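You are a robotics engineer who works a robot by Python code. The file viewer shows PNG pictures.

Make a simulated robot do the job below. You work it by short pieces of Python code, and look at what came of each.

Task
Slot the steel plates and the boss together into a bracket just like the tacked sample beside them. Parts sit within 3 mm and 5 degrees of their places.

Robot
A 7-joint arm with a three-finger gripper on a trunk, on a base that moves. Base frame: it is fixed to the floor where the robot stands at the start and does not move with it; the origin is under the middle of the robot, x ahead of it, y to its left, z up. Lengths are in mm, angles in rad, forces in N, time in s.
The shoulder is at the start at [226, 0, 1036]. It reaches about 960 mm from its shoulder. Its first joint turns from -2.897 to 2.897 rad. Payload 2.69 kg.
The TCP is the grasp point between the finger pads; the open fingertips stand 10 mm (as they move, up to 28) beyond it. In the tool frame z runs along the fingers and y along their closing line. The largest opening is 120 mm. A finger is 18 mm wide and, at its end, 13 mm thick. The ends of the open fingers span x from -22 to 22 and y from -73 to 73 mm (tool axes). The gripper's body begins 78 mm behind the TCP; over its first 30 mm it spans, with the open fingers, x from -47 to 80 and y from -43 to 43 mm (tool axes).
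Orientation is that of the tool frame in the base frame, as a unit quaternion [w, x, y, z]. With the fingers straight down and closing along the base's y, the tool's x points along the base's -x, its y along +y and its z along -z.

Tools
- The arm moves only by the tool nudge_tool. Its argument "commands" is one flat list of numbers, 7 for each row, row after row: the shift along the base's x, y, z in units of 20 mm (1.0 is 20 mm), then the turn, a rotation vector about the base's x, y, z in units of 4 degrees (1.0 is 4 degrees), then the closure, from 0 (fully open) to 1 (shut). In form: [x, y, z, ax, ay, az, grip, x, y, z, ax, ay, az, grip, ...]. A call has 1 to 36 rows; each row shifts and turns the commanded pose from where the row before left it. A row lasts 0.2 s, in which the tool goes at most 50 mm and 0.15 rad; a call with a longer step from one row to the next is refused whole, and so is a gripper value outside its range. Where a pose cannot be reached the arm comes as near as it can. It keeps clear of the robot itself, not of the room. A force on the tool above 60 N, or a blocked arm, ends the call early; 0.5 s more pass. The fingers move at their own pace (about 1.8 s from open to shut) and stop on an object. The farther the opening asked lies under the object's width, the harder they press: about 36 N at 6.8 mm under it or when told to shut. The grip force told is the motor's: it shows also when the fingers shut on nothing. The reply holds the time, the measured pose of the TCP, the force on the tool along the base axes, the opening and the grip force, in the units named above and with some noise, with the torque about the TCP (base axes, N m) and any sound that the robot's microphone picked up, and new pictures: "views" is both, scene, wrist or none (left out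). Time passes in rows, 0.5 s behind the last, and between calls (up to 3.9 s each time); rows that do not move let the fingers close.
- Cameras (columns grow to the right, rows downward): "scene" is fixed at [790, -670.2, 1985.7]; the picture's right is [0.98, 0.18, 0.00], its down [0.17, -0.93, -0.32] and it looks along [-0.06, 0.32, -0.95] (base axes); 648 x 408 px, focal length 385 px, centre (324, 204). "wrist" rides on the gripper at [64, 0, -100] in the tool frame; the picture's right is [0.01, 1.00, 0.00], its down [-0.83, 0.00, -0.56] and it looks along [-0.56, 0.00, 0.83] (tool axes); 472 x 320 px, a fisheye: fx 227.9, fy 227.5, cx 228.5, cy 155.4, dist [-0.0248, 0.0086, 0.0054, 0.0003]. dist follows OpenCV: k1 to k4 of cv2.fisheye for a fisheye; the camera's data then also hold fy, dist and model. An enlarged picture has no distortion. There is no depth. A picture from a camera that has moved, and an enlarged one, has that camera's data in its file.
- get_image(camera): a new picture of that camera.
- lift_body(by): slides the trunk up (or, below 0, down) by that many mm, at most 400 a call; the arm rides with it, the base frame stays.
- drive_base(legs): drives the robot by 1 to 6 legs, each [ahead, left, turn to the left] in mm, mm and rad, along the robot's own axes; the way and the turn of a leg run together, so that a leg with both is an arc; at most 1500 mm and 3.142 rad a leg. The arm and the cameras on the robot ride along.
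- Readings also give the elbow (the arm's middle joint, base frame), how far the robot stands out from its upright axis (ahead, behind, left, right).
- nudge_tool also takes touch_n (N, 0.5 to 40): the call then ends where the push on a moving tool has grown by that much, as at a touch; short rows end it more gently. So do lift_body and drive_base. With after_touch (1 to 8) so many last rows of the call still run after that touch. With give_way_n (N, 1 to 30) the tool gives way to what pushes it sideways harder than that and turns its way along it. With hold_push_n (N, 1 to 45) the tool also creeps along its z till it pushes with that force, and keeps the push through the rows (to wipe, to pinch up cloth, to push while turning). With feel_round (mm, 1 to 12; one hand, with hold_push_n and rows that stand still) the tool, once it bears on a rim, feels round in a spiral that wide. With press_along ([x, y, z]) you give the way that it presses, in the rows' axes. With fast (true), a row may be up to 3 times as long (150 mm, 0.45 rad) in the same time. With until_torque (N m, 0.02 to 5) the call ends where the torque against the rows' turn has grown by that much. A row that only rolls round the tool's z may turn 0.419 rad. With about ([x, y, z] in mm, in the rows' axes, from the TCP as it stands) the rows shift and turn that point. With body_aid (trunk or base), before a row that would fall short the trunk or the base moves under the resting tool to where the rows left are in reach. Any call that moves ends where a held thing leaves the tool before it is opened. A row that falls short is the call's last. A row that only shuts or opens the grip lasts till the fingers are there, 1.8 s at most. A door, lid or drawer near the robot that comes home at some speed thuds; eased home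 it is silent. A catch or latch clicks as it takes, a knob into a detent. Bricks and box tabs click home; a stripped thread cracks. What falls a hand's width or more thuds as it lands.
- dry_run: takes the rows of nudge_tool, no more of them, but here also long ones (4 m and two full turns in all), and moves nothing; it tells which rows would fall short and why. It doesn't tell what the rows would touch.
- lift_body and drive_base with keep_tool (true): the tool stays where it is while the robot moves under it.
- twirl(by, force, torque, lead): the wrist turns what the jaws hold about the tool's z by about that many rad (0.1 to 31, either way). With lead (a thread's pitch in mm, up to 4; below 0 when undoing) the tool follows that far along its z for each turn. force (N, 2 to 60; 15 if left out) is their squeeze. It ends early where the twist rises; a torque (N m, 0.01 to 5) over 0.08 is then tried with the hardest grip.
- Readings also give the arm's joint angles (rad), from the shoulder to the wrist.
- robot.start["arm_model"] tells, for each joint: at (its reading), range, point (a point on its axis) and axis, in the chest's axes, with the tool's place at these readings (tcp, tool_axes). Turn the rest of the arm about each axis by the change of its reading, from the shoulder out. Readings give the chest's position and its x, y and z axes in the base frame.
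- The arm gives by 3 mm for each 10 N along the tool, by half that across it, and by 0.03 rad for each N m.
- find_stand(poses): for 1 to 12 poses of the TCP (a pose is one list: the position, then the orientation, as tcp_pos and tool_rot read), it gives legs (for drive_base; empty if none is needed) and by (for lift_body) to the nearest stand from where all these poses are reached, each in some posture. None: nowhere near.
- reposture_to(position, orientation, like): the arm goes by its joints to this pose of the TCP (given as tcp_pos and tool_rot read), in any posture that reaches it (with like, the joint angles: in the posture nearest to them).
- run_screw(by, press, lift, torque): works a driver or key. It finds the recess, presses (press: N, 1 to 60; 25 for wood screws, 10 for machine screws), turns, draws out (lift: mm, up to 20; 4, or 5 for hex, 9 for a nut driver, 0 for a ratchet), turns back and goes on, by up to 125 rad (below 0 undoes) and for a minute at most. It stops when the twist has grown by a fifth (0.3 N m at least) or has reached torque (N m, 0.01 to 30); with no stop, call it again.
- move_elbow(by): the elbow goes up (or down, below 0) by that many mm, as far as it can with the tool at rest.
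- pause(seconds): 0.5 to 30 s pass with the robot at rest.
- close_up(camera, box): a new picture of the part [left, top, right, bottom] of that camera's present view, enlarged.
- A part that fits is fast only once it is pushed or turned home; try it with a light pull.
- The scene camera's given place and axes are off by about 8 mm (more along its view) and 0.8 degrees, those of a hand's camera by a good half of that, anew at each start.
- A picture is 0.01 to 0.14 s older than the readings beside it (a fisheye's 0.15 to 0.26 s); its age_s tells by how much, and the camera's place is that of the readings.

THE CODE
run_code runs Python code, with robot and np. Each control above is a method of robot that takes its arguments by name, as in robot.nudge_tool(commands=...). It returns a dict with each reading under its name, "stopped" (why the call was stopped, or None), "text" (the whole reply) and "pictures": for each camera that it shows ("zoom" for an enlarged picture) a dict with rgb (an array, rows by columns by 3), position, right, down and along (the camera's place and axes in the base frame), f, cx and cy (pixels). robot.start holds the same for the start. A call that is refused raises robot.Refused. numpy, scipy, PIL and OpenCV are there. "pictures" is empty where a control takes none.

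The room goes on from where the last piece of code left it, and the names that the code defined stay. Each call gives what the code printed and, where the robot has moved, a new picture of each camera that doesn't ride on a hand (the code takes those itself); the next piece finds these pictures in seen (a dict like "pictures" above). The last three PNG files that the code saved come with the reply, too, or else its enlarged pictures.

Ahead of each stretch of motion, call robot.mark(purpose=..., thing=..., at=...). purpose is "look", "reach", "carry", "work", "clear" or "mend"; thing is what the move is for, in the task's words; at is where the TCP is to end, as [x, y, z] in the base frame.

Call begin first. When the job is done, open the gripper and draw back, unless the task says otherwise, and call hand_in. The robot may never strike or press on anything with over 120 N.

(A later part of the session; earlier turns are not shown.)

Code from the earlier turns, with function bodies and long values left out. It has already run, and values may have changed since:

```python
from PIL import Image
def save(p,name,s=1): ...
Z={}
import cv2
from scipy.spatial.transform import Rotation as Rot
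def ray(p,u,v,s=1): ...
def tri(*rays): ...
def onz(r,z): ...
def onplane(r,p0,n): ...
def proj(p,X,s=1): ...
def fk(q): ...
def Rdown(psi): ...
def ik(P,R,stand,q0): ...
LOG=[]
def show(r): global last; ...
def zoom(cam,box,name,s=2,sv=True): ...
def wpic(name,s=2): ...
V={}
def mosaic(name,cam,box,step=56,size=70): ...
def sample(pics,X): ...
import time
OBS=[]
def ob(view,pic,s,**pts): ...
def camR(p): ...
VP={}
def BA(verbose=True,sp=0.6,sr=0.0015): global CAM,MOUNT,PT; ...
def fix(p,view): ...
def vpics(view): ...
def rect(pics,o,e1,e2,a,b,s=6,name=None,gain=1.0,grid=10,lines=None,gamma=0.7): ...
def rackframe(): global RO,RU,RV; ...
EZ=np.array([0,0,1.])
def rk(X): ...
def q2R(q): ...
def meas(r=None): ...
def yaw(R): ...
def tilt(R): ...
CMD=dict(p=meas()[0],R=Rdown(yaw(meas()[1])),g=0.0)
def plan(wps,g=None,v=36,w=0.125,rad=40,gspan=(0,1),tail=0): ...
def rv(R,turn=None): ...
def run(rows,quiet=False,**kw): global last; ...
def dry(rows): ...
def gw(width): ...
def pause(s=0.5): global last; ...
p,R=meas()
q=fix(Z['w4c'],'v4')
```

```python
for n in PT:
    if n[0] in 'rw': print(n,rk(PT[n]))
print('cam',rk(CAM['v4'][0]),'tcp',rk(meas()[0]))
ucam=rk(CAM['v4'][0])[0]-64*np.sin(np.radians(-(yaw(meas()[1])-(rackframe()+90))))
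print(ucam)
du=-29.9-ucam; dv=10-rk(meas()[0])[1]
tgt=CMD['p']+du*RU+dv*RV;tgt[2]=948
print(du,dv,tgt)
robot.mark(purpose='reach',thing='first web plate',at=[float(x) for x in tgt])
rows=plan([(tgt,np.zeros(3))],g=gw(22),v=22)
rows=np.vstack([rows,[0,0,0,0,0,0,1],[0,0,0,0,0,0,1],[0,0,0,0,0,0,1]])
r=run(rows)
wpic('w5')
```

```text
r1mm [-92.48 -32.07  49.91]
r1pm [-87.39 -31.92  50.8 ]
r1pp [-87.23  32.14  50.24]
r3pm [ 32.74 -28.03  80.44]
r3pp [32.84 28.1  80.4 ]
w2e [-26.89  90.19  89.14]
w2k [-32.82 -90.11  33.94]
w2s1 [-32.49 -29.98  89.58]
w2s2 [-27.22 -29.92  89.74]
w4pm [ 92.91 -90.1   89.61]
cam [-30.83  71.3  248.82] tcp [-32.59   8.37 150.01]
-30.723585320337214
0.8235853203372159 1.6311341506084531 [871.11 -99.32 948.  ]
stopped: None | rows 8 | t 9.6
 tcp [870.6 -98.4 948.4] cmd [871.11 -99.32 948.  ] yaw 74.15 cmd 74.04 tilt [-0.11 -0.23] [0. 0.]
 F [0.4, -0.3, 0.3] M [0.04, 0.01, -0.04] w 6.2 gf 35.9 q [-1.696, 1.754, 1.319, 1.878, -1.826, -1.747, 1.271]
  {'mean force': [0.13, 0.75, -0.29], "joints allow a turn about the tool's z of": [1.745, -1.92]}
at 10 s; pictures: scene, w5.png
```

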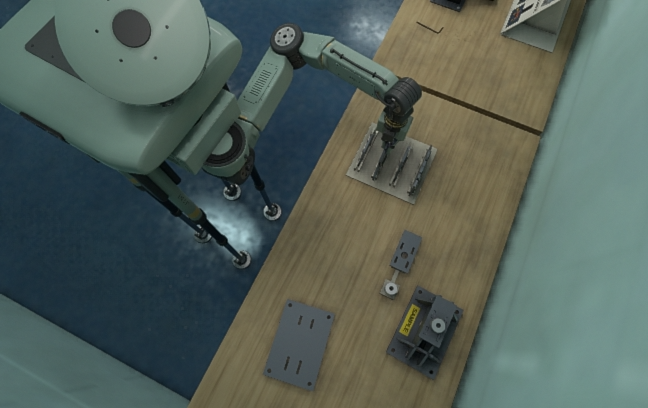

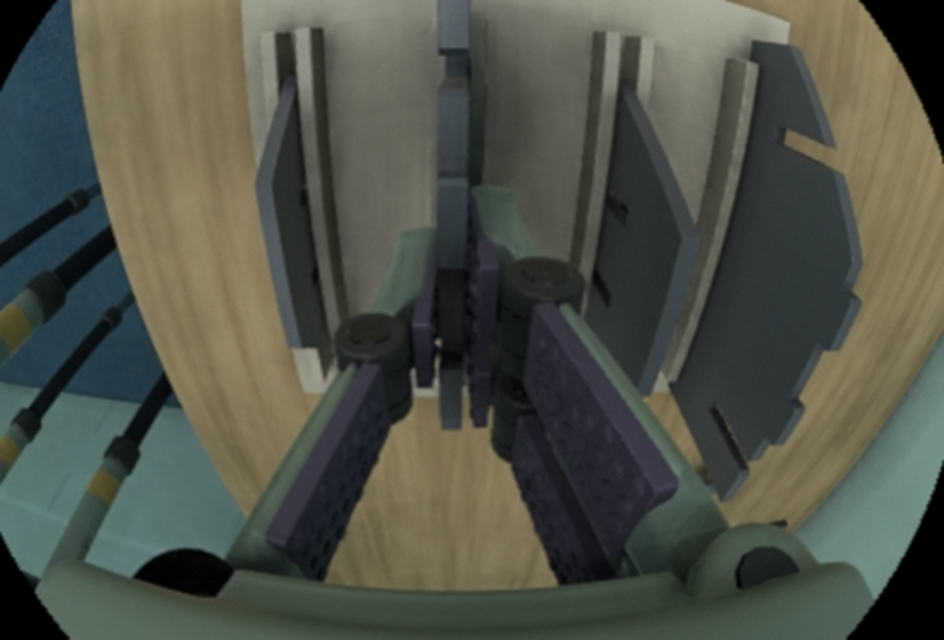

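```python
mosaic('v5','wrist',[115,0,435,250]);VP['v5']=(np.array(V['v5']['pics'][0]['position'],float),camR(V['v5']['pics'][0]))
src=r'''
from scipy.spatial import cKDTree
from scipy.ndimage import map_coordinates,gaussian_filter,gaussian_filter1d
PAR={};PRI={}
def par(n,v,s,force=False):
    if n not in PAR or force: PAR[n]=float(v)
    PRI[n]=(float(v),float(s))
for n,v,s in [('t',6,.3),('wL',90,.3),('wH',80,.4),('wlow',25,.6),('ws',-30,.5),('wa',65,.4),('wb',-55,.4),('sw',3.4,.2),('wah',40,.6),('wbh',24.5,.6),('t1',-10,.3),('t2',35,.3),('tl',10,.2),('th',6,.3),('c',1.2,.3),
  ('rL',60,.8),('rlow',15,2),('r1H',50,.6),('r1T',32,.5),('r1s',25.5,.6),('r3H',80,.5),('r3T',28,.5),('r3s',40.5,.8),('g',17,.2),
  ('kU',114.6,1),('kV',105,1),('bU',69,1),('bV',102,1),('bT',10,1),('bhu',56,1),('bhv',88,1),('bhr',5.5,.5),('bs1',58,.4),('bs2',-58,.4),('bl1',13,.4),('bl2',18,.4),('bw',3.4,.2),
  ('pU',28,.5),('p0',-32,.6),('p1',85,.6),('pT',6,.4),('phr',10.3,.3),('ph',12.5,.3),('pl',10.4,.2),('pw',3.4,.2),('tabh',10,1),('tabA',12.6,10),('tabB',17.6,10)]: par(n,v,s)
def circ(x,y,r,n=36):
    a=np.linspace(0,2*np.pi,n,endpoint=False);return np.stack([x+r*np.cos(a),y+r*np.sin(a)],1)
def box(x,y,a,b): return np.array([[x-a,y-b],[x+a,y-b],[x+a,y+b],[x-a,y+b]])
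def sh_web(P):
    L,H,c,w=P['wL'],P['wH'],P['c'],P['sw'];a,b=P['wa'],P['wb'];T=H+P['th'];l=P['tl']
    sl=lambda s:P['wlow']+(H-P['wlow'])*(s+L)/(P['ws']+L)
    v=[(-L,0)]
    for m,k in((P['bs2'],P['tabB']),(P['bs1'],P['tabA'])): v+=[(m-k,0),(m-k,-P['tabh']+c),(m-k+c,-P['tabh']),(m+k-c,-P['tabh']),(m+k,-P['tabh']+c),(m+k,0)]
    v+=[(L,0),(L,H),(a+w+c,H),(a+w,H-c),(a+w,P['wah']),(a-w,P['wah']),(a-w,H-c),(a-w-c,H)]
    for m in(P['t2'],P['t1']): v+=[(m+l,H),(m+l,T-c),(m+l-c,T),(m-l+c,T),(m-l,T-c),(m-l,H)]
    v+=[(P['ws'],H),(b+w,sl(b+w)),(b+w,P['wbh']),(b-w,P['wbh']),(b-w,sl(b-w)),(-L,P['wlow'])]
    return [np.array(v)],(-P['t']/2,P['t']/2)
def sh_rib(k):
    def f(P):
        L,H,T,s,w,g=P['rL'],P[k+'H'],P[k+'T'],P[k+'s'],P['sw'],P['g']
        return [np.array([(-L,0),(-g-w,0),(-g-w,s),(-g+w,s),(-g+w,0),(g-w,0),(g-w,s),(g+w,s),(g+w,0),(L,0),(L,P['rlow']),(T,H),(-T,H),(-L,P['rlow'])])],(-P['t']/2,P['t']/2)
    return f
def sh_rack(P): return [box(0,0,P['kU'],P['kV'])],(-4,0)
def sh_base(P):
    return [box(0,0,P['bU'],P['bV'])]+[box(i*P['g'],P['bs'+k],P['bw'],P['bl'+k]) for i in(-1,1) for k in '12']+[circ(i*P['bhu'],j*P['bhv'],P['bhr']) for i in(-1,1) for j in(-1,1)],(-P['bT'],0)
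def sh_top(P):
    return [box(0,(P['p0']+P['p1'])/2,P['pU'],(P['p1']-P['p0'])/2)]+[box(i*P['g'],P[k],P['pw'],P['pl']) for i in(-1,1) for k in('t1','t2')]+[circ(0,P['ph'],P['phr'])],(-P['pT'],0)
UP=np.array([[0,0,1.],[1,0,0],[0,1,0]])   # local (a,b,n) -> (v,z,u)
def Rz(a): return Rot.from_euler('z',a).as_matrix()
def mkpose(n,p,R,sp=(5,5,5),sr=(.03,.03,.03)):
    """free pose about (p,R); offsets in the body's own axes"""
    POSE0[n]=(np.array(p,float),np.array(R,float))
    for i in range(3): par(f'{n}.p{i}',0,sp[i],True);par(f'{n}.r{i}',0,sr[i],True)
POSE0={}
def getpose(n,P):
    p,R=POSE0[n]
    return p+R@[P[f'{n}.p{i}'] for i in range(3)],R@Rot.from_rotvec([P[f'{n}.r{i}'] for i in range(3)]).as_matrix()
def campose(v,P):
    o,R=VP[v];e=[P[f'{v}.p{i}'] for i in range(3)];E=Rot.from_rotvec([P[f'{v}.r{i}'] for i in range(3)]).as_matrix()
    if v[0]=='S':
        return o+np.array([P[f'S.p{i}'] for i in range(3)]),Rot.from_rotvec([P[f'S.r{i}'] for i in range(3)]).as_matrix()@R
    return o+R@[P[f'm.p{i}'] for i in range(3)]+e,E@R@Rot.from_rotvec([P[f'm.r{i}'] for i in range(3)]).as_matrix()
def addview(v,objs,sp=.5,sr=.0012,width=None):
    p=V[v]['pics'][0];VP[v]=(np.array(p['position'],float),camR(p));V[v]['objs']=objs
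    V[v]['w']=width if width is not None else (V[v]['read']['width'] if V[v]['read'] else None)
    for i in range(3): par(f'{v}.p{i}',0,sp);par(f'{v}.r{i}',0,sr)
OBJ={}
def verts(name,P,cam=None):
    sh,pose=OBJ[name][:2];loops,(n0,n1)=sh(P);p,R=pose(P,cam);L=np.vstack(loops)
    return np.vstack([np.c_[L,np.full(len(L),n0)],np.c_[L,np.full(len(L),n1)]])@R.T+p
def edges(name,P):
    loops,_=OBJ[name][0](P);N=sum(map(len,loops));E=[];k=0
    for L in loops:
        n=len(L)
        for i in range(n):
            E+=[(k+i,k+(i+1)%n),(N+k+i,N+k+(i+1)%n)]
            if n!=36: E.append((k+i,N+k+i))
        k+=n
    return np.array(E)
def hidden(name,P,cam,X):
    sh,pose=OBJ[name][:2];loops,(n0,n1)=sh(P);p,R=pose(P,cam);o=R.T@(cam[0]-p);Y=(X-p)@R
    lo=np.r_[loops[0].min(0),n0]+.12;hi=np.r_[loops[0].max(0),n1]-.12;S=10
    m=np.zeros((int((hi[1]-lo[1])*S)+9,int((hi[0]-lo[0])*S)+9),np.uint8)
    for i,L in enumerate(loops): cv2.fillPoly(m,[np.round((L-lo[:2])*S+4).astype(np.int32)],1 if i==0 else 0)
    m=cv2.erode(m,np.ones((5,5),np.uint8),borderValue=0)
    D=Y-o;D[np.abs(D)<1e-9]=1e-9;ta=(lo-o)/D;tb=(hi-o)/D
    t0=np.maximum(np.minimum(ta,tb).max(1),0);t1=np.minimum(np.maximum(ta,tb).min(1),1);k=np.where(t1>t0)[0];out=np.zeros(len(X),bool)
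    if len(k):
        T=t0[k,None]+(t1-t0)[k,None]*np.linspace(0,1,60);Q=o[:2]+T[...,None]*D[k,None,:2];I=np.round((Q-lo[:2])*S+4).astype(int)
        out[k]=m[np.clip(I[...,1],0,m.shape[0]-1),np.clip(I[...,0],0,m.shape[1]-1)].any(1)
    return out
RTC=Rot.from_rotvec(np.radians([-26.5,-26.4,86.9])).as_matrix();PTC=np.array([64,0,-100.])
def handmask(view,cam,X):
    w=V[view]['w']
    if view[0]=='S' or w is None: return np.zeros(len(X),bool)
    Y=((X-cam[0])@cam[1])@RTC.T+PTC;out=np.zeros(len(X),bool);d=Y-PTC;dist=np.linalg.norm(d,axis=1);d/=dist[:,None];h=w/2
    tip=24 if w<70 else 24-(w-70)*.2
    for s in np.arange(15,190,1.5):
        Q=PTC+d*s;x,y,z=Q.T;ay=np.abs(y);xl=np.where(y>0,24,12);inx=np.abs(x)<xl
        a=inx&(z<tip)&(z>tip-58)&(ay>h+.3)&(ay<h+19)
        b=inx&(np.hypot(z-(tip-58),ay-h-15)<14)
        f=np.clip((tip-58-z)/max(10,tip-58+85),0,1);yc=(h+15)*(1-f)+33*f
        c=inx&(z<=tip-58)&(np.abs(ay-yc)<15)
        out|=(a|b|c|((z<-74)&(x<47)&(ay<45)))&(s<dist)
    return out
EOBS={}
def detect(view,rng=6,step=2.0,only=None,thr=1.2,draw=None):
    P=PAR;cam=campose(view,P);objs=V[view]['objs'];rowsE=[]
    for n in objs:
        W=verts(n,P,cam);E=edges(n,P)
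        for j,(a,b) in enumerate(E):
            L=np.linalg.norm(W[b]-W[a]);k=max(1,int(L/0.7))
            for i,t in enumerate((np.arange(k)+.5)/k):
                use=(min(t,1-t)*L>1.0 and i%max(1,int(step/.7))==1) or (L<2.2 and i==k//2 and len(W)>100 and n[:3] in('bas','top','sam'))
                rowsE.append((n,a,b,W[a]+t*(W[b]-W[a]),(W[b]-W[a])/L,use,j))
    X=np.array([r[3] for r in rowsE]);T=np.array([r[4] for r in rowsE]);vis=~handmask(view,cam,X)
    for n in objs: vis[vis]&=~hidden(n,P,cam,X[vis])
    idx=np.where(vis)[0];X=X[idx];T=T[idx];rowsE=[rowsE[i] for i in idx];use=np.array([r[5] and len(OBJ[r[0]])<3 and (only is None or r[0] in only) for r in rowsE])
    eid=np.array([objs.index(r[0])*10000+r[6] for r in rowsE]);res=[];done=np.zeros(len(X),bool)
    pics=[dict(p,position=cam[0],right=cam[1][:,0],down=cam[1][:,1],along=cam[1][:,2]) for p in V[view]['pics']]
    UV=[proj(p,X) for p in pics];front=((X-cam[0])@cam[1][:,2])>5
    sc=np.array([np.where(front&((m:=np.minimum(np.minimum(uv[:,0],p['rgb'].shape[1]-uv[:,0]),np.minimum(uv[:,1],p['rgb'].shape[0]-uv[:,1])))>rng+6),p['f']+np.minimum(m,100)*3,-1) for p,uv in zip(pics,UV)])
    best=np.where(sc.max(0)>0,sc.argmax(0),-1)
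    for ip,(p,uv) in enumerate(zip(pics,UV)):
        k=np.where((best==ip)&use)[0]
        if not len(k): continue
        im=gaussian_filter(np.sqrt(np.asarray(p['rgb'],float)+4)*16,(.7,.7,0));tg=proj(p,X+T*.1)-uv;ln=np.linalg.norm(tg,axis=1);tg/=ln[:,None]+1e-12;nr=tg[:,::-1]*[1,-1]
        tree=cKDTree(np.clip(uv,-1e5,1e5));ss=np.arange(-rng-2,rng+2.01,.25)
        for i in k:
            if ln[i]<.04: continue
            nb=[j for j in tree.query_ball_point(uv[i],rng+4) if eid[j]!=eid[i] and abs((uv[j]-uv[i])@tg[i])<3.5]
            off=np.array([(uv[j]-uv[i])@nr[i] for j in nb if not(abs((uv[j]-uv[i])@nr[i])<1 and np.linalg.norm(X[j]-X[i])<2.5 and abs(tg[j]@tg[i])>.9)])
            lo_,hi_=-rng,rng
            if len(off):
                if np.abs(off).min()<3.2: continue
                if (off>0).any(): hi_=min(rng,off[off>0].min()/2)
                if (off<0).any(): lo_=max(-rng,off[off<0].max()/2)
            Q=uv[i]+ss[:,None,None]*nr[i]+np.arange(-2,3)[None,:,None]*tg[i]
            pr=np.stack([map_coordinates(im[...,c],[Q[...,1],Q[...,0]],order=1).mean(1) for c in range(3)],1)
            g=np.linalg.norm(gaussian_filter1d(pr,3,axis=0,order=1,mode='nearest'),axis=1)*4/np.sqrt(3);m=np.where((ss>=lo_)&(ss<=hi_))[0];j=m[g[m].argmax()]
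            if j in(m[0],m[-1]) or g[j]<thr: continue
            dlt=.5*(g[j-1]-g[j+1])/(g[j-1]-2*g[j]+g[j+1]);u=uv[i]+(ss[j]+.25*dlt)*nr[i]
            d=np.array([(u[0]-p['cx'])/p['f'],(u[1]-p['cy'])/p['f'],1]);nd=np.linalg.norm(d)
            res.append((rowsE[i][0],rowsE[i][1],rowsE[i][2],d/nd,max(1/1400,1/(p['f']*nd)) if view[0]!='S' else 1/min(p['f'],2300),X[i]))
    O={}
    for n in objs:
        rr=[r for r in res if r[0]==n]
        if rr: O[n]=tuple(np.array([r[k] for r in rr]) for k in range(1,6))
    EOBS[view]=O
    return {n:len(o[0]) for n,o in O.items()}
def eres(view,P):
    cam=campose(view,P);out={}
    for n,(a,b,d,sg,_) in EOBS[view].items():
        W=verts(n,P,cam)-cam[0];N=np.cross(W[a],W[b]);N/=np.linalg.norm(N,axis=1)[:,None]
        out[n]=np.einsum('ij,ij->i',N,d@cam[1].T)/sg
    return out
class Spy(dict):
    def __getitem__(s,k): s.seen.add(k);return dict.__getitem__(s,k)
def fit(views,free=None,iters=4,wt=.35,verbose=True):
    global SD
    dep={}
    for v in views:
        S=Spy(PAR);S.seen=set();eres(v,S);dep[v]=S.seen
    names=sorted(k for k in set().union(*dep.values()) if free is None or free(k))
    for it in range(iters):
        H=np.diag([1/PRI[k][1]**2 for k in names]);gr=np.array([(PAR[k]-PRI[k][0])/PRI[k][1]**2 for k in names])
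        for v in views:
            if not EOBS[v]: continue
            r0=np.concatenate(list(eres(v,PAR).values()));ks=[i for i,k in enumerate(names) if k in dep[v]];J=np.zeros((len(r0),len(ks)))
            for c,i in enumerate(ks):
                k=names[i];h=1e-5 if '.r' in k else 1e-3;P=dict(PAR);P[k]+=h;J[:,c]=(np.concatenate(list(eres(v,P).values()))-r0)/h
            s=max(.5,1.5*np.median(np.abs(r0)));w=wt**2/(1+(r0/(1.5*s))**2)
            H[np.ix_(ks,ks)]+=J.T@(J*w[:,None]);gr[ks]+=J.T@(w*r0)
        dx=np.linalg.solve(H,-gr)
        for k,d in zip(names,dx): PAR[k]+=d
    SD=dict(zip(names,np.sqrt(np.diag(np.linalg.inv(H)))))
    for v in views: CAM[v]=campose(v,PAR)
    if verbose:
        for v in views: print(v,np.array([PAR[f'{v}.p{i}'] for i in range(3)]),np.degrees([PAR[f'{v}.r{i}'] for i in range(3)]),{n:(len(r),round(float(np.median(np.abs(r))),2)) for n,r in eres(v,PAR).items()})
def pp(n):
    print(n,np.array([PAR[f'{n}.p{i}'] for i in range(3)]),np.degrees([PAR[f'{n}.r{i}'] for i in range(3)]),'sd',np.array([SD.get(f'{n}.p{i}',0) for i in range(3)]),np.degrees([SD.get(f'{n}.r{i}',0) for i in range(3)]))
def overlay(view,name,box=None,f=900,dots=True,gain=1.6):
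    P=PAR;cam=campose(view,P);pics=[dict(p,position=cam[0],right=cam[1][:,0],down=cam[1][:,1],along=cam[1][:,2]) for p in V[view]['pics']]
    C=np.mean(box,0)-cam[0];C/=np.linalg.norm(C);rt=np.cross(cam[1][:,1],C);rt/=np.linalg.norm(rt);dn=np.cross(C,rt)
    q=dict(position=cam[0],right=rt,down=dn,along=C,f=f,cx=0,cy=0);uv=proj(q,box);lo=uv.min(0)-20;hi=uv.max(0)+20
    s=1200/max(hi-lo);q.update(f=f*s,cx=-lo[0]*s,cy=-lo[1]*s);W,H=((hi-lo)*s).astype(int)
    u,v=np.meshgrid(np.arange(W),np.arange(H));im=sample(pics,cam[0]+100*(C+((u-q['cx'])/q['f'])[...,None]*rt+((v-q['cy'])/q['f'])[...,None]*dn))
    im=np.ascontiguousarray((255*np.clip(im*gain/255,0,1)**.75).astype(np.uint8))
    for n in V[view]['objs']:
        if len(OBJ[n])>2: continue
        Wv=verts(n,P,cam);X=np.vstack([np.linspace(Wv[a],Wv[b],max(2,int(np.linalg.norm(Wv[a]-Wv[b])/.9))) for a,b in edges(n,P)]);X=X[~handmask(view,cam,X)]
        for m in V[view]['objs']: X=X[~hidden(m,P,cam,X)]
        for a,b in np.round(proj(q,X)).astype(int):
            if 0<=a<W and 0<=b<H: im[b,a]=(255,0,0)
    if dots:
        for n,o in EOBS.get(view,{}).items():
            for a,b in np.round(proj(q,cam[0]+100*o[2]@cam[1].T)).astype(int):
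                if 0<=a<W-1 and 0<=b<H-1: im[b:b+2,a:a+2]=(0,255,0)
    Image.fromarray(im).save(name+'.png')
'''
open('fw.py','w').write(src);exec(src)
ang=np.radians(rackframe())
for i in range(3):
    par(f'm.p{i}',0,4);par(f'm.r{i}',0,.006);PAR[f'm.p{i}']=MOUNT[i];PAR[f'm.r{i}']=MOUNT[3+i]
mkpose('rack',RO,Rz(ang),sp=(9,9,9),sr=(1e-5,1e-5,.03))
OBJ['rack']=(sh_rack,lambda P,c:getpose('rack',P))
def inrack(n):
    def f(P,c):
        p,R=getpose('rack',P);q,Q=getpose(n,P);return p+R@q,R@Q
    return f
for n,u,h,flip,sh in [('rib1',-90,0,0,sh_rib('r1')),('web2',-30,10,0,sh_web),('rib3',30,0,0,sh_rib('r3')),('web4',90,10,1,sh_web)]:
    mkpose(n,[u,0,h],Rz(np.pi*flip)@UP,sp=(1,.5 if h else .05,1),sr=(.02,.01,.001));OBJ[n]=(sh,inrack(n))
rails=[]
for i,u in enumerate([-97,-83,-37,-23,23,37,83,97]):
    n=f'rail{i}';rails.append(n)
    OBJ[n]=(lambda P:([box(0,0,3.8,81.5)],(0,23)),(lambda u:lambda P,c:(lambda p,R:(p+R@[u,0,0],R))(*getpose('rack',P)))(u),'mask')
bc=(PT['BH1']+PT['BH3'])/2;ba=np.arctan2(*(PT['BH2']-PT['BH3'])[[1,0]])-np.pi/2
mkpose('base',bc,Rz(ba),sp=(9,9,9),sr=(1e-5,1e-5,.03));OBJ['base']=(sh_base,lambda P,c:getpose('base',P))
tc=np.mean([PT[k] for k in('Tmm','Tmp','Tpm','Tpp')],0);ta=np.arctan2(*(PT['Tpp']+PT['Tmp']-PT['Tpm']-PT['Tmm'])[[1,0]])-np.pi/2
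mkpose('top',tc-Rz(ta)@[0,26.5,0],Rz(ta),sp=(9,9,9),sr=(1e-5,1e-5,.03));OBJ['top']=(sh_top,lambda P,c:getpose('top',P))
RK=['rack','rib1','web2','rib3','web4']+rails
addview('S',RK+['base','top'],sp=10,sr=.012);addview('v0',RK+['top'])
addview('v1',RK+['top'],sp=1);addview('v2',RK+['base','top'],sp=1);addview('v4',RK+['base']);addview('v5',RK)
for v in ['S','v0','v1','v2','v4']:
    o,R=CAM[v];o2,R2=campose(v,PAR);e=Rot.from_matrix(R@R2.T).as_rotvec()
    for i in range(3): PAR[f'{v}.p{i}']+=(o-o2)[i];PAR[f'{v}.r{i}']+=e[i]
VS=['S','v0','v1','v2','v4']
t=time.time()
for rng in(6,4):
    for v in VS: detect(v,rng)
    fit(VS)
print(time.time()-t)
pp('m');print({k:round(v,2) for k,v in PAR.items() if '.' not in k})
for n in ['rack','base','top','rib1','web2','rib3','web4']: pp(n)
overlay('v1','a',verts('rack',PAR).tolist()+verts('web4',PAR).tolist())
overlay('S','b',verts('base',PAR))
```

```text
S [-9.07 -1.55  0.16] [ 0.19  0.48 -0.59] {'rack': (432, 0.1), 'rib1': (109, 0.19), 'web2': (219, 0.17), 'rib3': (71, 1.36), 'web4': (192, 0.13), 'base': (440, 0.05), 'top': (177, 0.09)}
v0 [ 0.04 -0.07  0.1 ] [-0.02 -0.01 -0.  ] {'rack': (46, 0.19)}
v1 [ 0.07  0.36 -0.48] [0.01 0.   0.  ] {'rack': (260, 0.12), 'rib1': (196, 0.26), 'web2': (99, 0.15)}
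v2 [-0.08  0.06 -0.67] [-0.    0.01  0.08] {'rack': (266, 0.07), 'rib1': (134, 0.2), 'web2': (241, 0.24), 'rib3': (217, 0.17), 'web4': (308, 0.37), 'base': (621, 0.05), 'top': (299, 0.14)}
v4 [-0.01 -0.03  0.19] [-0.   -0.01 -0.07] {'rack': (188, 0.06), 'rib1': (117, 0.32), 'web2': (233, 1.11), 'rib3': (145, 0.33), 'web4': (267, 0.13)}
S [-8.97 -1.66 -0.  ] [ 0.2   0.48 -0.57] {'rack': (434, 0.11), 'rib1': (110, 0.18), 'web2': (221, 0.16), 'rib3': (52, 1.44), 'web4': (211, 0.12), 'base': (439, 0.05), 'top': (177, 0.09)}
v0 [ 0.05 -0.08  0.11] [-0.02 -0.01  0.  ] {'rack': (56, 0.46)}
v1 [ 0.01  0.35 -0.54] [ 0.02 -0.   -0.  ] {'rack': (424, 0.25), 'rib1': (196, 0.25), 'web2': (97, 0.17)}
v2 [-0.08  0.1  -0.7 ] [-0.    0.02  0.08] {'rack': (271, 0.09), 'rib1': (139, 0.17), 'web2': (259, 0.23), 'rib3': (215, 0.15), 'web4': (309, 0.41), 'base': (627, 0.05), 'top': (299, 0.14)}
v4 [-0.01 -0.04  0.2 ] [-0.   -0.02 -0.07] {'rack': (192, 0.06), 'rib1': (121, 0.3), 'web2': (224, 0.8), 'rib3': (151, 0.29), 'web4': (269, 0.13)}
32.23845958709717
m [1.67 2.66 1.9 ] [ 0.03  0.32 -0.2 ] sd [0.66 1.77 2.54] [0.07 0.1  0.13]
{'t': np.float64(5.87), 'wL': np.float64(89.93), 'wH': np.float64(79.91), 'wlow': np.float64(24.72), 'ws': np.float64(-29.98), 'wa': np.float64(64.97), 'wb': np.float64(-55.02), 'sw': np.float64(3.39), 'wah': np.float64(39.85), 'wbh': np.float64(24.52), 't1': np.float64(-9.98), 't2': np.float64(35.06), 'tl': np.float64(10.03), 'th': np.float64(6.01), 'c': np.float64(1.26), 'rL': np.float64(60.24), 'rlow': np.float64(14.83), 'r1H': np.float64(50.47), 'r1T': np.float64(31.92), 'r1s': np.float64(25.76), 'r3H': np.float64(80.27), 'r3T': np.float64(27.95), 'r3s': np.float64(40.7), 'g': np.float64(17.0), 'kU': np.float64(114.89), 'kV': np.float64(105.0), 'bU': np.float64(69.99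), 'bV': np.float64(102.12), 'bT': np.float64(9.63), 'bhu': np.float64(56.05), 'bhv': np.float64(88.04), 'bhr': np.float64(5.3), 'bs1': np.float64(57.95), 'bs2': np.float64(-57.98), 'bl1': np.float64(12.99), 'bl2': np.float64(18.0), 'bw': np.float64(3.36), 'pU': np.float64(27.99), 'p0': np.float64(-31.97), 'p1': np.float64(85.04), 'pT': np.float64(5.82), 'phr': np.float64(10.39), 'ph': np.float64(12.51), 'pl': np.float64(10.4), 'pw': np.float64(3.29), 'tabh': np.float64(10.0), 'tabA': np.float64(12.6), 'tabB': np.float64(17.6)}
rack [0.05 0.01 0.32] [-0.    0.   -0.06] sd [0.62 0.62 3.06] [0.   0.   0.15]
base [-0.26  1.13 -0.16] [-0.    0.   -0.13] sd [1.63 1.16 3.11] [0.   0.   0.17]
top [-0.6   0.42  0.3 ] [-0.   -0.   -0.05] sd [0.95 0.94 3.09] [0.   0.   0.18]
rib1 [0.02 0.   0.05] [ 0.   -0.01 -0.  ] sd [0.15 0.05 0.25] [0.24 0.09 0.06]
web2 [-0.03  0.01  0.12] [ 0.06 -0.02  0.  ] sd [0.12 0.26 0.17] [0.13 0.06 0.05]
rib3 [0.02 0.   0.23] [-0.01 -0.11  0.  ] sd [0.17 0.05 0.18] [0.16 0.1  0.06]
web4 [-0.02 -0.42 -0.35] [ 0.08  0.02 -0.01] sd [0.14 0.27 0.23] [0.16 0.08 0.05]
at 10 s; pictures: a.png, b.png
```

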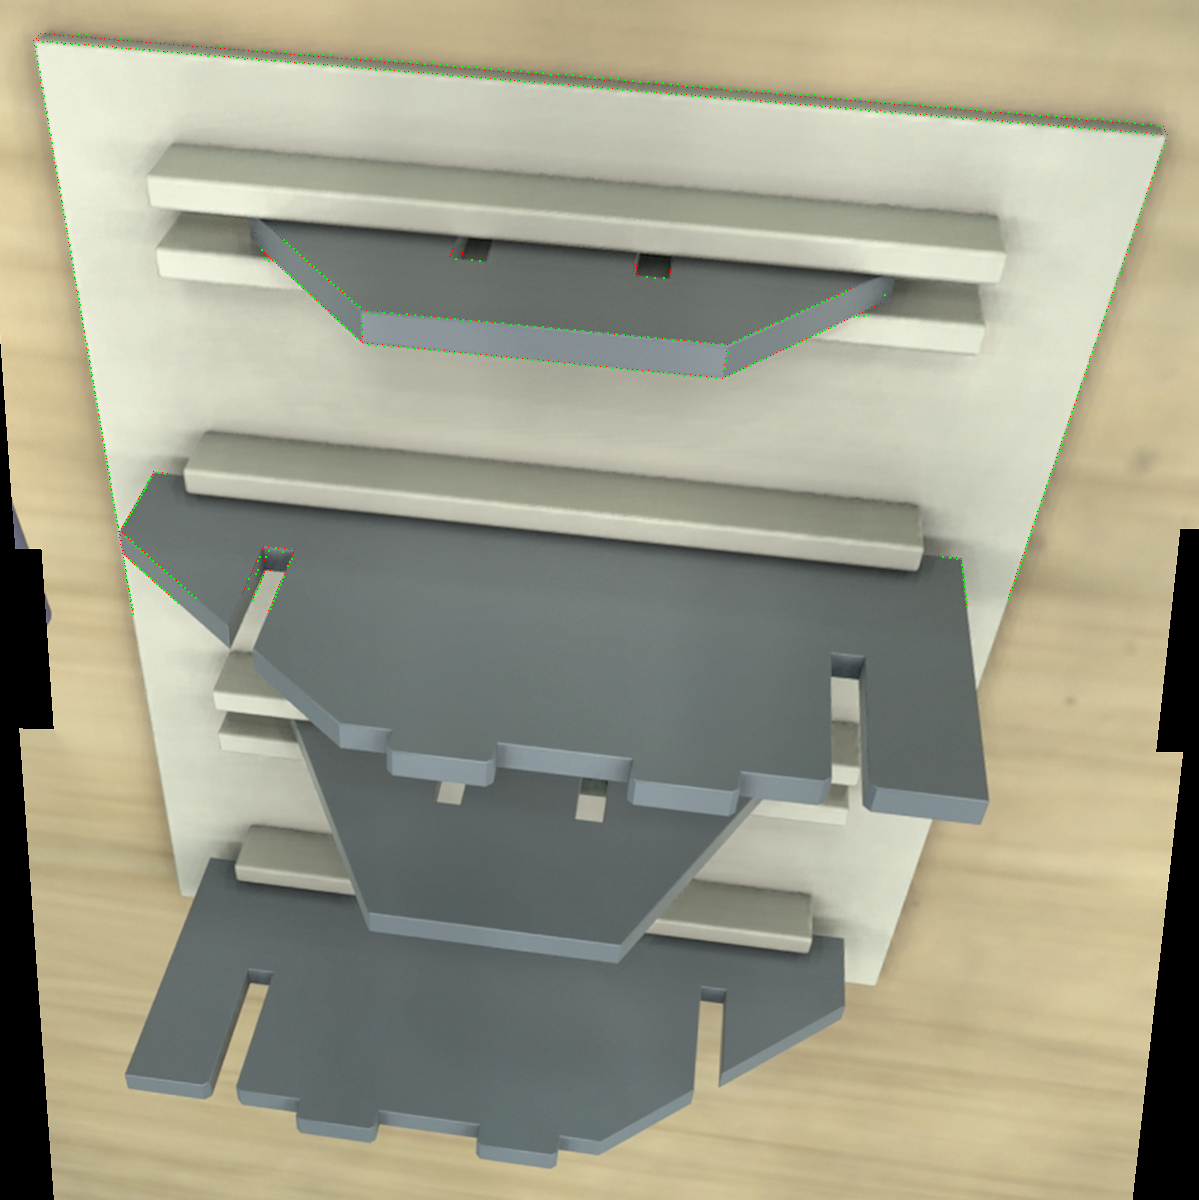

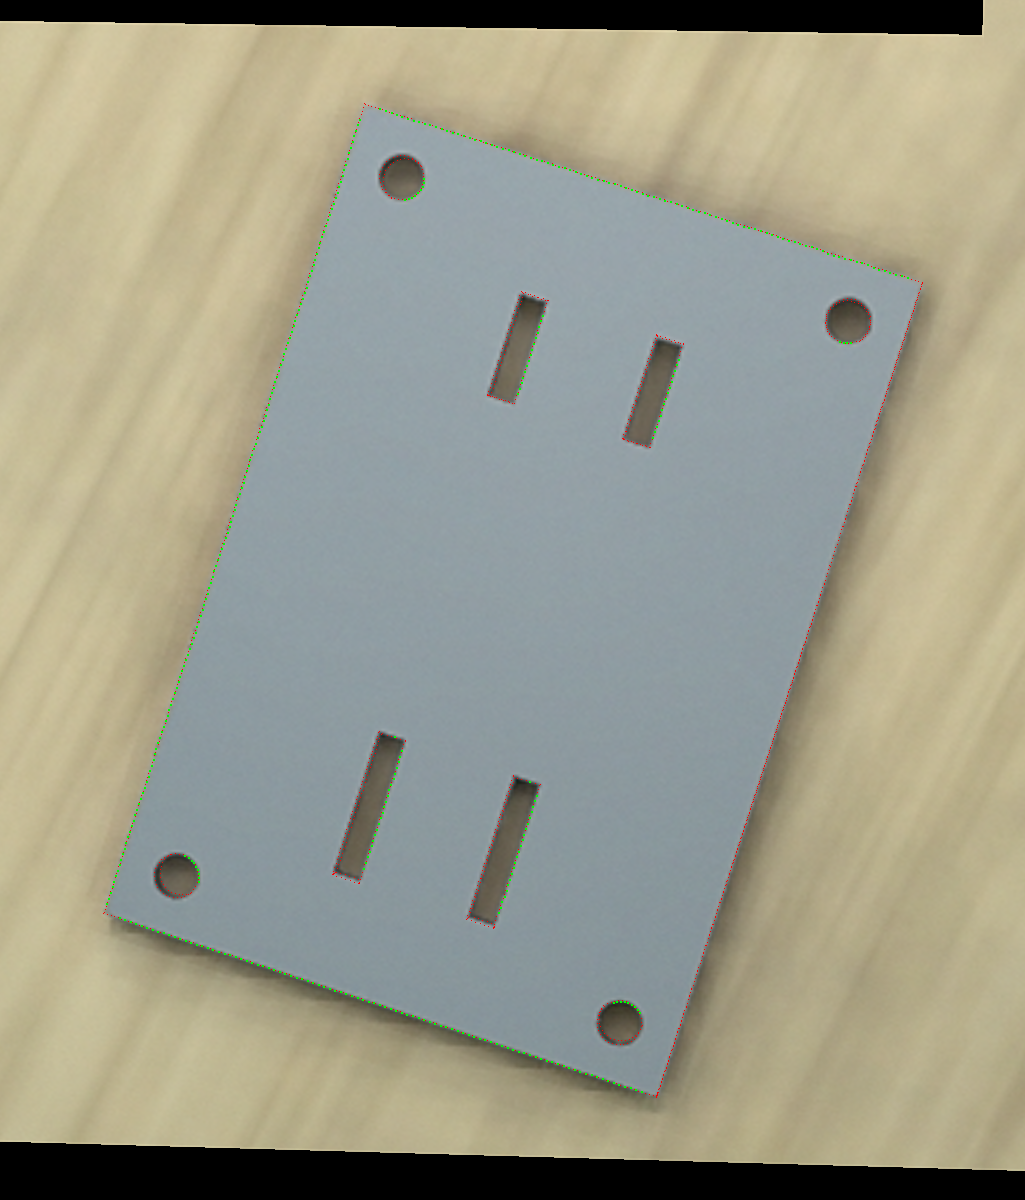

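```python
src=src.replace("((z<-74)&(x<47)&(ay<45))","((z<-78)&(x<16)&(ay<75))")
s0=src.index('def handmask');s1=src.index('EOBS={}');exec(src[s0:s1])
def inhand(n):
    def f(P,c):
        q,Q=getpose(n,P);R=c[1]@RTC.T;return c[0]+R@(q-PTC),R@Q      # pose in a tool frame tied to the camera
    return f
def toolof(view):
    o,Rc=CAM[view];R=Rc@RTC.T;return o-R@PTC,R
def hold(n,view,p,R,sh,sp=(1,1,1),sr=(.02,.02,.02)):
    tp,tR=toolof(view);mkpose(n,tR.T@(p-tp),tR.T@R,sp,sr);OBJ[n]=(sh,inhand(n))
CAM['v5']=campose('v5',PAR)
hold('h1','v5',*OBJ['web2'][1](PAR,None),sh_web)
V['v5']['objs']=[o for o in RK if o!='web2']+['h1']
for rng in(10,6,4):
    detect('v5',rng);fit(['v5'],free=lambda k:k.startswith(('v5.','h1.')))
for v in VS: detect(v,4)
VS.append('v5');fit(VS)
pp('m');pp('h1');print({k:round(float(v),2) for k,v in PAR.items() if '.' not in k})
p,R=OBJ['h1'][1](PAR,CAM['v5']);p0,R0=OBJ['web2'][1](PAR,None);print('web moved',R0.T@(p-p0),np.degrees(Rot.from_matrix(R0.T@R).as_rotvec()))
print(getpose('h1',PAR)[0],np.round(getpose('h1',PAR)[1],4).tolist())
print(toolof('v5')[0],meas()[0])
overlay('v5','a',verts('h1',PAR,CAM['v5']).tolist()+verts('rib1',PAR).tolist()+verts('rib3',PAR).tolist())
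```

```text
v5 [-1.04  0.88 -0.52] [0.06 0.03 0.01] {'rack': (116, 0.17), 'rib1': (14, 4.98), 'rib3': (66, 0.43), 'web4': (185, 0.2), 'h1': (177, 0.75)}
v5 [-1.13  1.13 -0.54] [ 0.02  0.02 -0.03] {'rack': (122, 0.18), 'rib1': (153, 0.29), 'rib3': (165, 0.39), 'web4': (302, 0.17), 'h1': (169, 0.47)}
v5 [-1.13  1.13 -0.54] [ 0.02  0.02 -0.03] {'rack': (123, 0.19), 'rib1': (152, 0.27), 'rib3': (166, 0.39), 'web4': (303, 0.18), 'h1': (164, 0.47)}
S [-9.97 -2.74 -0.15] [ 0.23  0.44 -0.54] {'rack': (433, 0.12), 'rib1': (110, 0.18), 'web2': (221, 0.18), 'rib3': (48, 1.41), 'web4': (211, 0.15), 'base': (439, 0.05), 'top': (177, 0.1)}
v0 [ 0.16 -0.26  0.17] [ 0.01 -0.01 -0.06] {'rack': (156, 0.37), 'rib1': (24, 0.31), 'web2': (47, 0.32), 'rib3': (31, 0.23), 'web4': (73, 0.09), 'top': (149, 0.23)}
v1 [-0.09  0.73 -0.31] [0.02 0.05 0.05] {'rack': (574, 0.19), 'rib1': (195, 0.33), 'web2': (443, 0.26), 'rib3': (201, 0.36), 'web4': (408, 0.17), 'top': (30, 0.19)}
v2 [-0.3   0.56 -0.56] [-0.03 -0.02  0.12] {'rack': (271, 0.08), 'rib1': (139, 0.22), 'web2': (259, 0.25), 'rib3': (218, 0.17), 'web4': (310, 0.36), 'base': (625, 0.04), 'top': (507, 0.13)}
v4 [ 0.49 -0.56  0.38] [-0.03 -0.03 -0.08] {'rack': (247, 0.16), 'rib1': (121, 0.38), 'web2': (252, 0.72), 'rib3': (153, 0.31), 'web4': (271, 0.15)}
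v5 [-0.52  0.5  -0.34] [ 0.01  0.03 -0.02] {'rack': (123, 0.12), 'rib1': (152, 0.25), 'rib3': (166, 0.24), 'web4': (303, 0.18), 'h1': (164, 0.48)}
m [0.52 2.74 1.91] [ 0.05  0.35 -0.18] sd [0.5  1.74 2.53] [0.04 0.08 0.11]
h1 [-0.65  0.48  1.3 ] [-0.95  0.09  0.12] sd [0.29 0.32 0.25] [0.17 0.06 0.18]
{'t': 5.88, 'wL': 89.97, 'wH': 79.91, 'wlow': 24.69, 'ws': -30.03, 'wa': 65.04, 'wb': -55.07, 'sw': 3.39, 'wah': 39.81, 'wbh': 24.58, 't1': -10.0, 't2': 35.1, 'tl': 10.03, 'th': 6.01, 'c': 1.24, 'rL': 60.66, 'rlow': 14.51, 'r1H': 50.46, 'r1T': 31.94, 'r1s': 25.95, 'r3H': 80.3, 'r3T': 28.07, 'r3s': 41.18, 'g': 17.01, 'kU': 114.93, 'kV': 104.99, 'bU': 69.99, 'bV': 102.09, 'bT': 9.62, 'bhu': 56.05, 'bhv': 88.01, 'bhr': 5.3, 'bs1': 57.95, 'bs2': -57.98, 'bl1': 13.0, 'bl2': 18.0, 'bw': 3.35, 'pU': 28.01, 'p0': -31.89, 'p1': 85.0, 'pT': 5.75, 'phr': 10.35, 'ph': 12.54, 'pl': 10.39, 'pw': 3.3, 'tabh': 10.0, 'tabA': 12.6, 'tabB': 17.6}
web moved [ 0.21  0.19 -0.25] [-0.86  0.04  0.15]
[-6.48 -0.14 67.8 ] [[1.0, -0.002, -0.0062], [0.0062, -0.0102, 0.9999], [-0.002, -0.9999, -0.0101]]
[ 871.11 -101.8   948.07] [870.6 -98.4 948.4]
at 10 s; pictures: a.png
```

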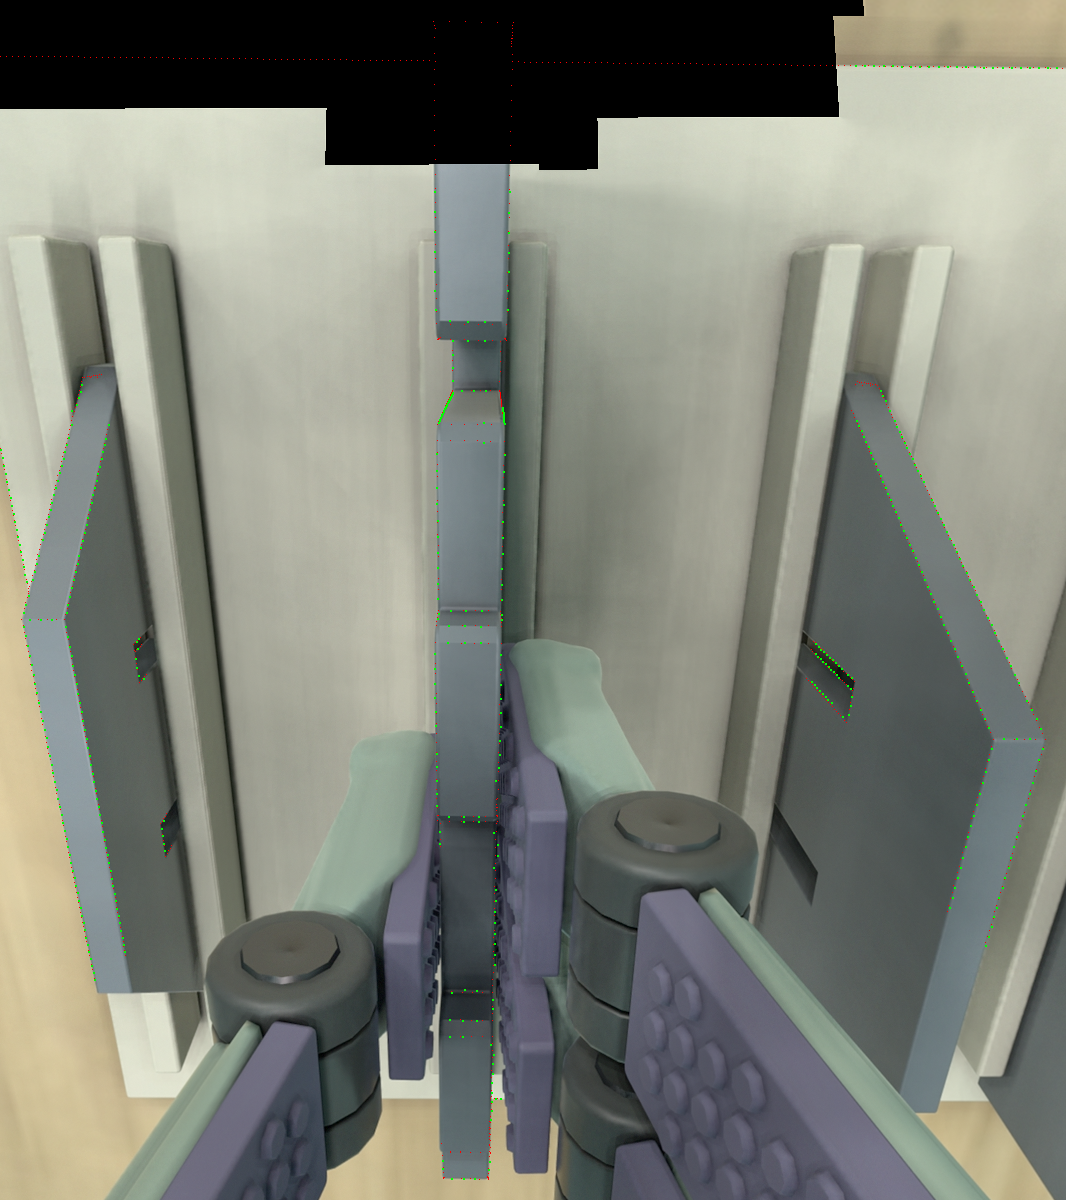

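```python
robot.mark(purpose='carry',thing='first web plate',at=[745,-430,1005])
rows=plan([(CMD['p']+[0,0,55],np.zeros(3)),(np.array([745,-430,1005.]),np.zeros(3))],rad=22,v=34,tail=2)
print(rows[:5,:3]*20)
r=run(rows)
wpic('w6')
S=fix(robot.get_image(camera='scene')['pictures']['scene'],'S')
uv=proj(S,meas()[0]-30*RV-50*EZ)[0];print(uv)
zoom('scene',[uv[0]-50,uv[1]-32,uv[0]+50,uv[1]+32],'s6',s=2)
```

```text
[[  0.     0.    12.52]
 [ -0.11  -0.28  25.03]
 [ -8.23 -21.57  17.58]
 [-11.6  -30.42   0.18]
 [-11.6  -30.42   0.18]]
stopped: None | rows 16 | t 13.4
 tcp [ 746.2 -431.5 1004.4] cmd [ 745. -430. 1005.] yaw 73.99 cmd 74.04 tilt [0.02 0.16] [0. 0.]
 F [0.3, 0.3, -5.6] M [0.05, 0.01, 0.03] w 6.2 gf 36.6 q [-1.075, 1.937, 1.138, 2.173, -2.119, -1.691, 0.286]
  {'mean force': [-0.09, -0.26, -5.96], "joints allow a turn about the tool's z of": [2.793, -0.873]}
[324.34 253.15]
at 13 s; pictures: scene, w6.png, s6.png
```

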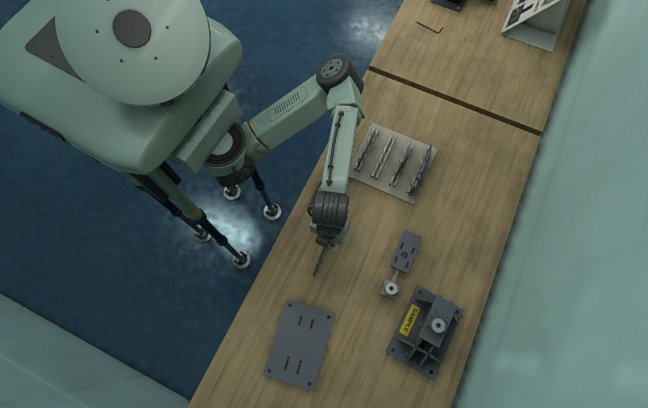

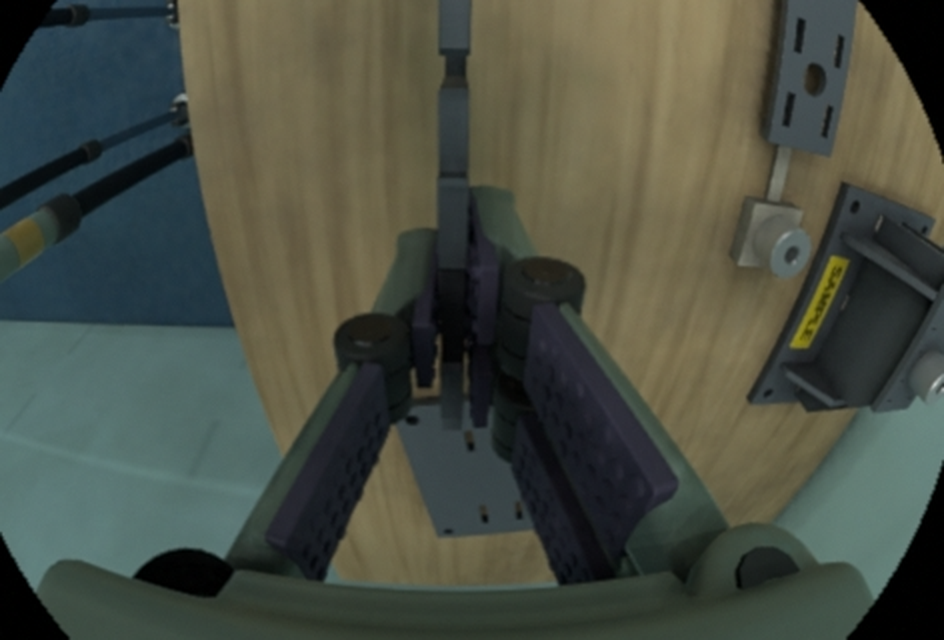

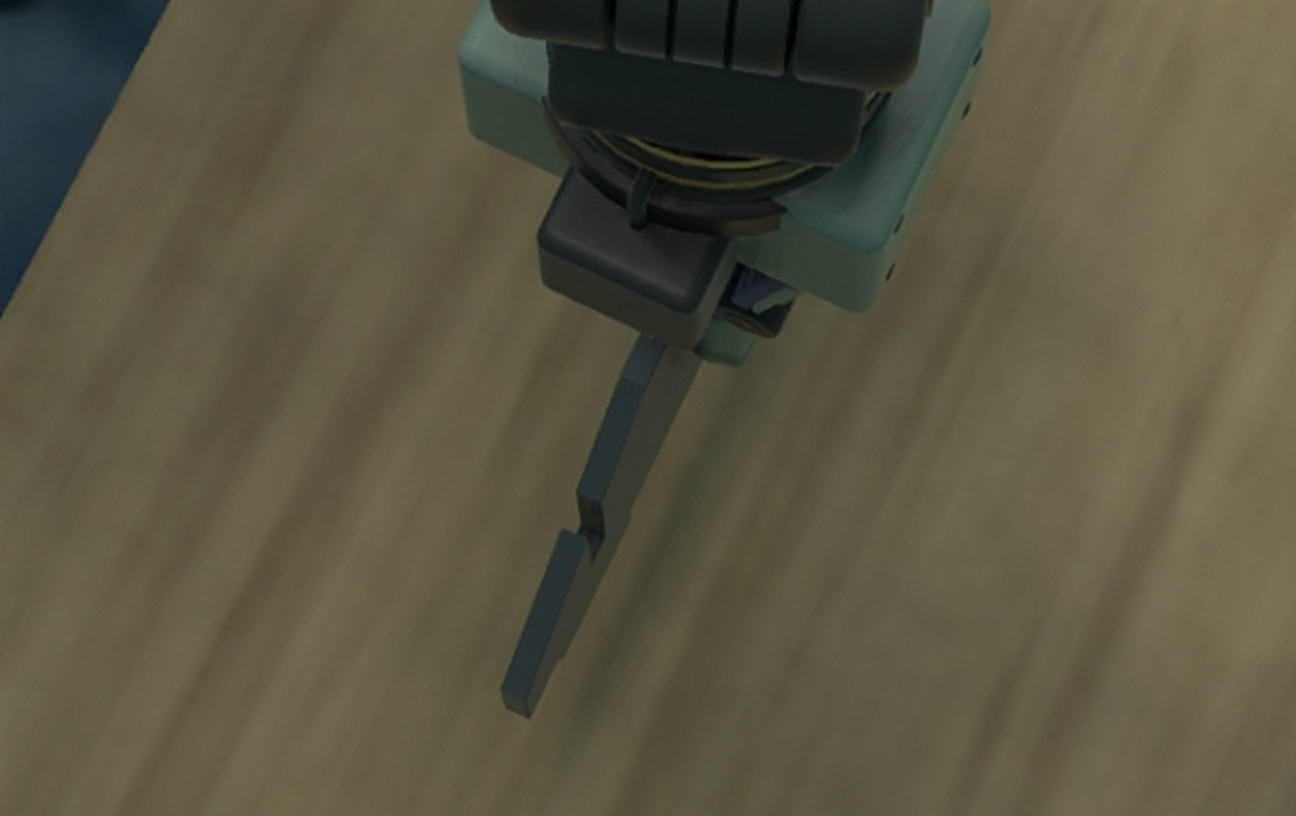

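```python
mosaic('v6','wrist',[195,0,265,270]);mosaic('v6','wrist',[355,0,472,210]);mosaic('v6','wrist',[205,195,275,275])
addview('v6',['h1','base','top']);CAM['v6']=campose('v6',PAR)
V['S6']=dict(pics=[Z['s6']]+[robot.close_up(camera='scene',box=[296,240,346,280])['pictures']['zoom'] for i in range(3)],read=None)
for rng in(8,5,4):
    detect('v6',rng);fit(['v6'],free=lambda k:k.startswith(('v6.',)))
PRI['h1.p0']=(0,2);PRI['h1.p1']=(0,2)
EOBS['v5'].pop('h1');VS.append('v6');fit(VS);pp('m');pp('h1');pp('base')
p,R=OBJ['h1'][1](PAR,CAM['v6']);print(p,np.round(R,4))
rect([fix(q,'S') for q in V['S6']['pics'][1:]],p+3*R[:,2],R[:,0],R[:,1],(-110,10),(-40,100),s=7,name='a',gain=2.5)
save(V['S6']['pics'][1],'b.png',2)
zoom('wrist',[360,80,472,215],'w6s')
```

```text
v6 [ 0.91 -0.47 -0.32] [ 0.01 -0.08  0.02] {'h1': (195, 0.9), 'base': (188, 0.08), 'top': (443, 0.16)}
v6 [ 0.96 -0.43 -0.34] [ 0.   -0.08  0.02] {'h1': (192, 0.89), 'base': (207, 0.13), 'top': (469, 0.16)}
v6 [ 0.96 -0.43 -0.34] [ 0.01 -0.08  0.02] {'h1': (195, 0.9), 'base': (206, 0.12), 'top': (471, 0.16)}
S [-11.18  -2.45   0.07] [ 0.22  0.45 -0.68] {'rack': (433, 0.12), 'rib1': (110, 0.19), 'web2': (221, 0.17), 'rib3': (48, 1.41), 'web4': (211, 0.15), 'base': (439, 0.05), 'top': (177, 0.13)}
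v0 [ 0.29 -0.18  0.22] [ 0.02 -0.03 -0.05] {'rack': (156, 0.35), 'rib1': (24, 0.38), 'web2': (47, 0.28), 'rib3': (31, 0.23), 'web4': (73, 0.1), 'top': (149, 0.27)}
v1 [-0.16  0.68 -0.24] [0.02 0.05 0.05] {'rack': (574, 0.19), 'rib1': (195, 0.33), 'web2': (443, 0.25), 'rib3': (201, 0.35), 'web4': (408, 0.17), 'top': (30, 0.24)}
v2 [-0.91  0.34 -0.45] [-0.04 -0.    0.11] {'rack': (271, 0.08), 'rib1': (139, 0.23), 'web2': (259, 0.26), 'rib3': (218, 0.18), 'web4': (310, 0.35), 'base': (625, 0.06), 'top': (507, 0.13)}
v4 [ 0.37 -0.51  0.43] [-0.03 -0.02 -0.08] {'rack': (247, 0.16), 'rib1': (121, 0.38), 'web2': (252, 0.72), 'rib3': (153, 0.32), 'web4': (271, 0.17)}
v5 [-0.64  0.53 -0.3 ] [ 0.01  0.03 -0.03] {'rack': (123, 0.12), 'rib1': (152, 0.25), 'rib3': (166, 0.24), 'web4': (303, 0.19)}
v6 [ 0.28 -0.09 -0.18] [ 0.   -0.03  0.01] {'h1': (195, 0.45), 'base': (206, 0.09), 'top': (471, 0.1)}
m [0.84 2.86 2.02] [ 0.05  0.28 -0.07] sd [0.45 1.73 2.53] [0.04 0.06 0.08]
h1 [-0.76  0.44  1.05] [-0.68  0.16  0.1 ] sd [0.29 0.3  0.16] [0.1  0.06 0.19]
base [-1.77  0.58  0.09] [-0.    0.   -0.22] sd [0.95 0.88 3.06] [0.   0.   0.11]
[ 743.12 -439.22  937.08] [[ 0.28 -0.01  0.96]
 [ 0.96 -0.   -0.28]
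 [ 0.    1.    0.01]]
at 13 s; pictures: a.png, b.png, w6s.png
```

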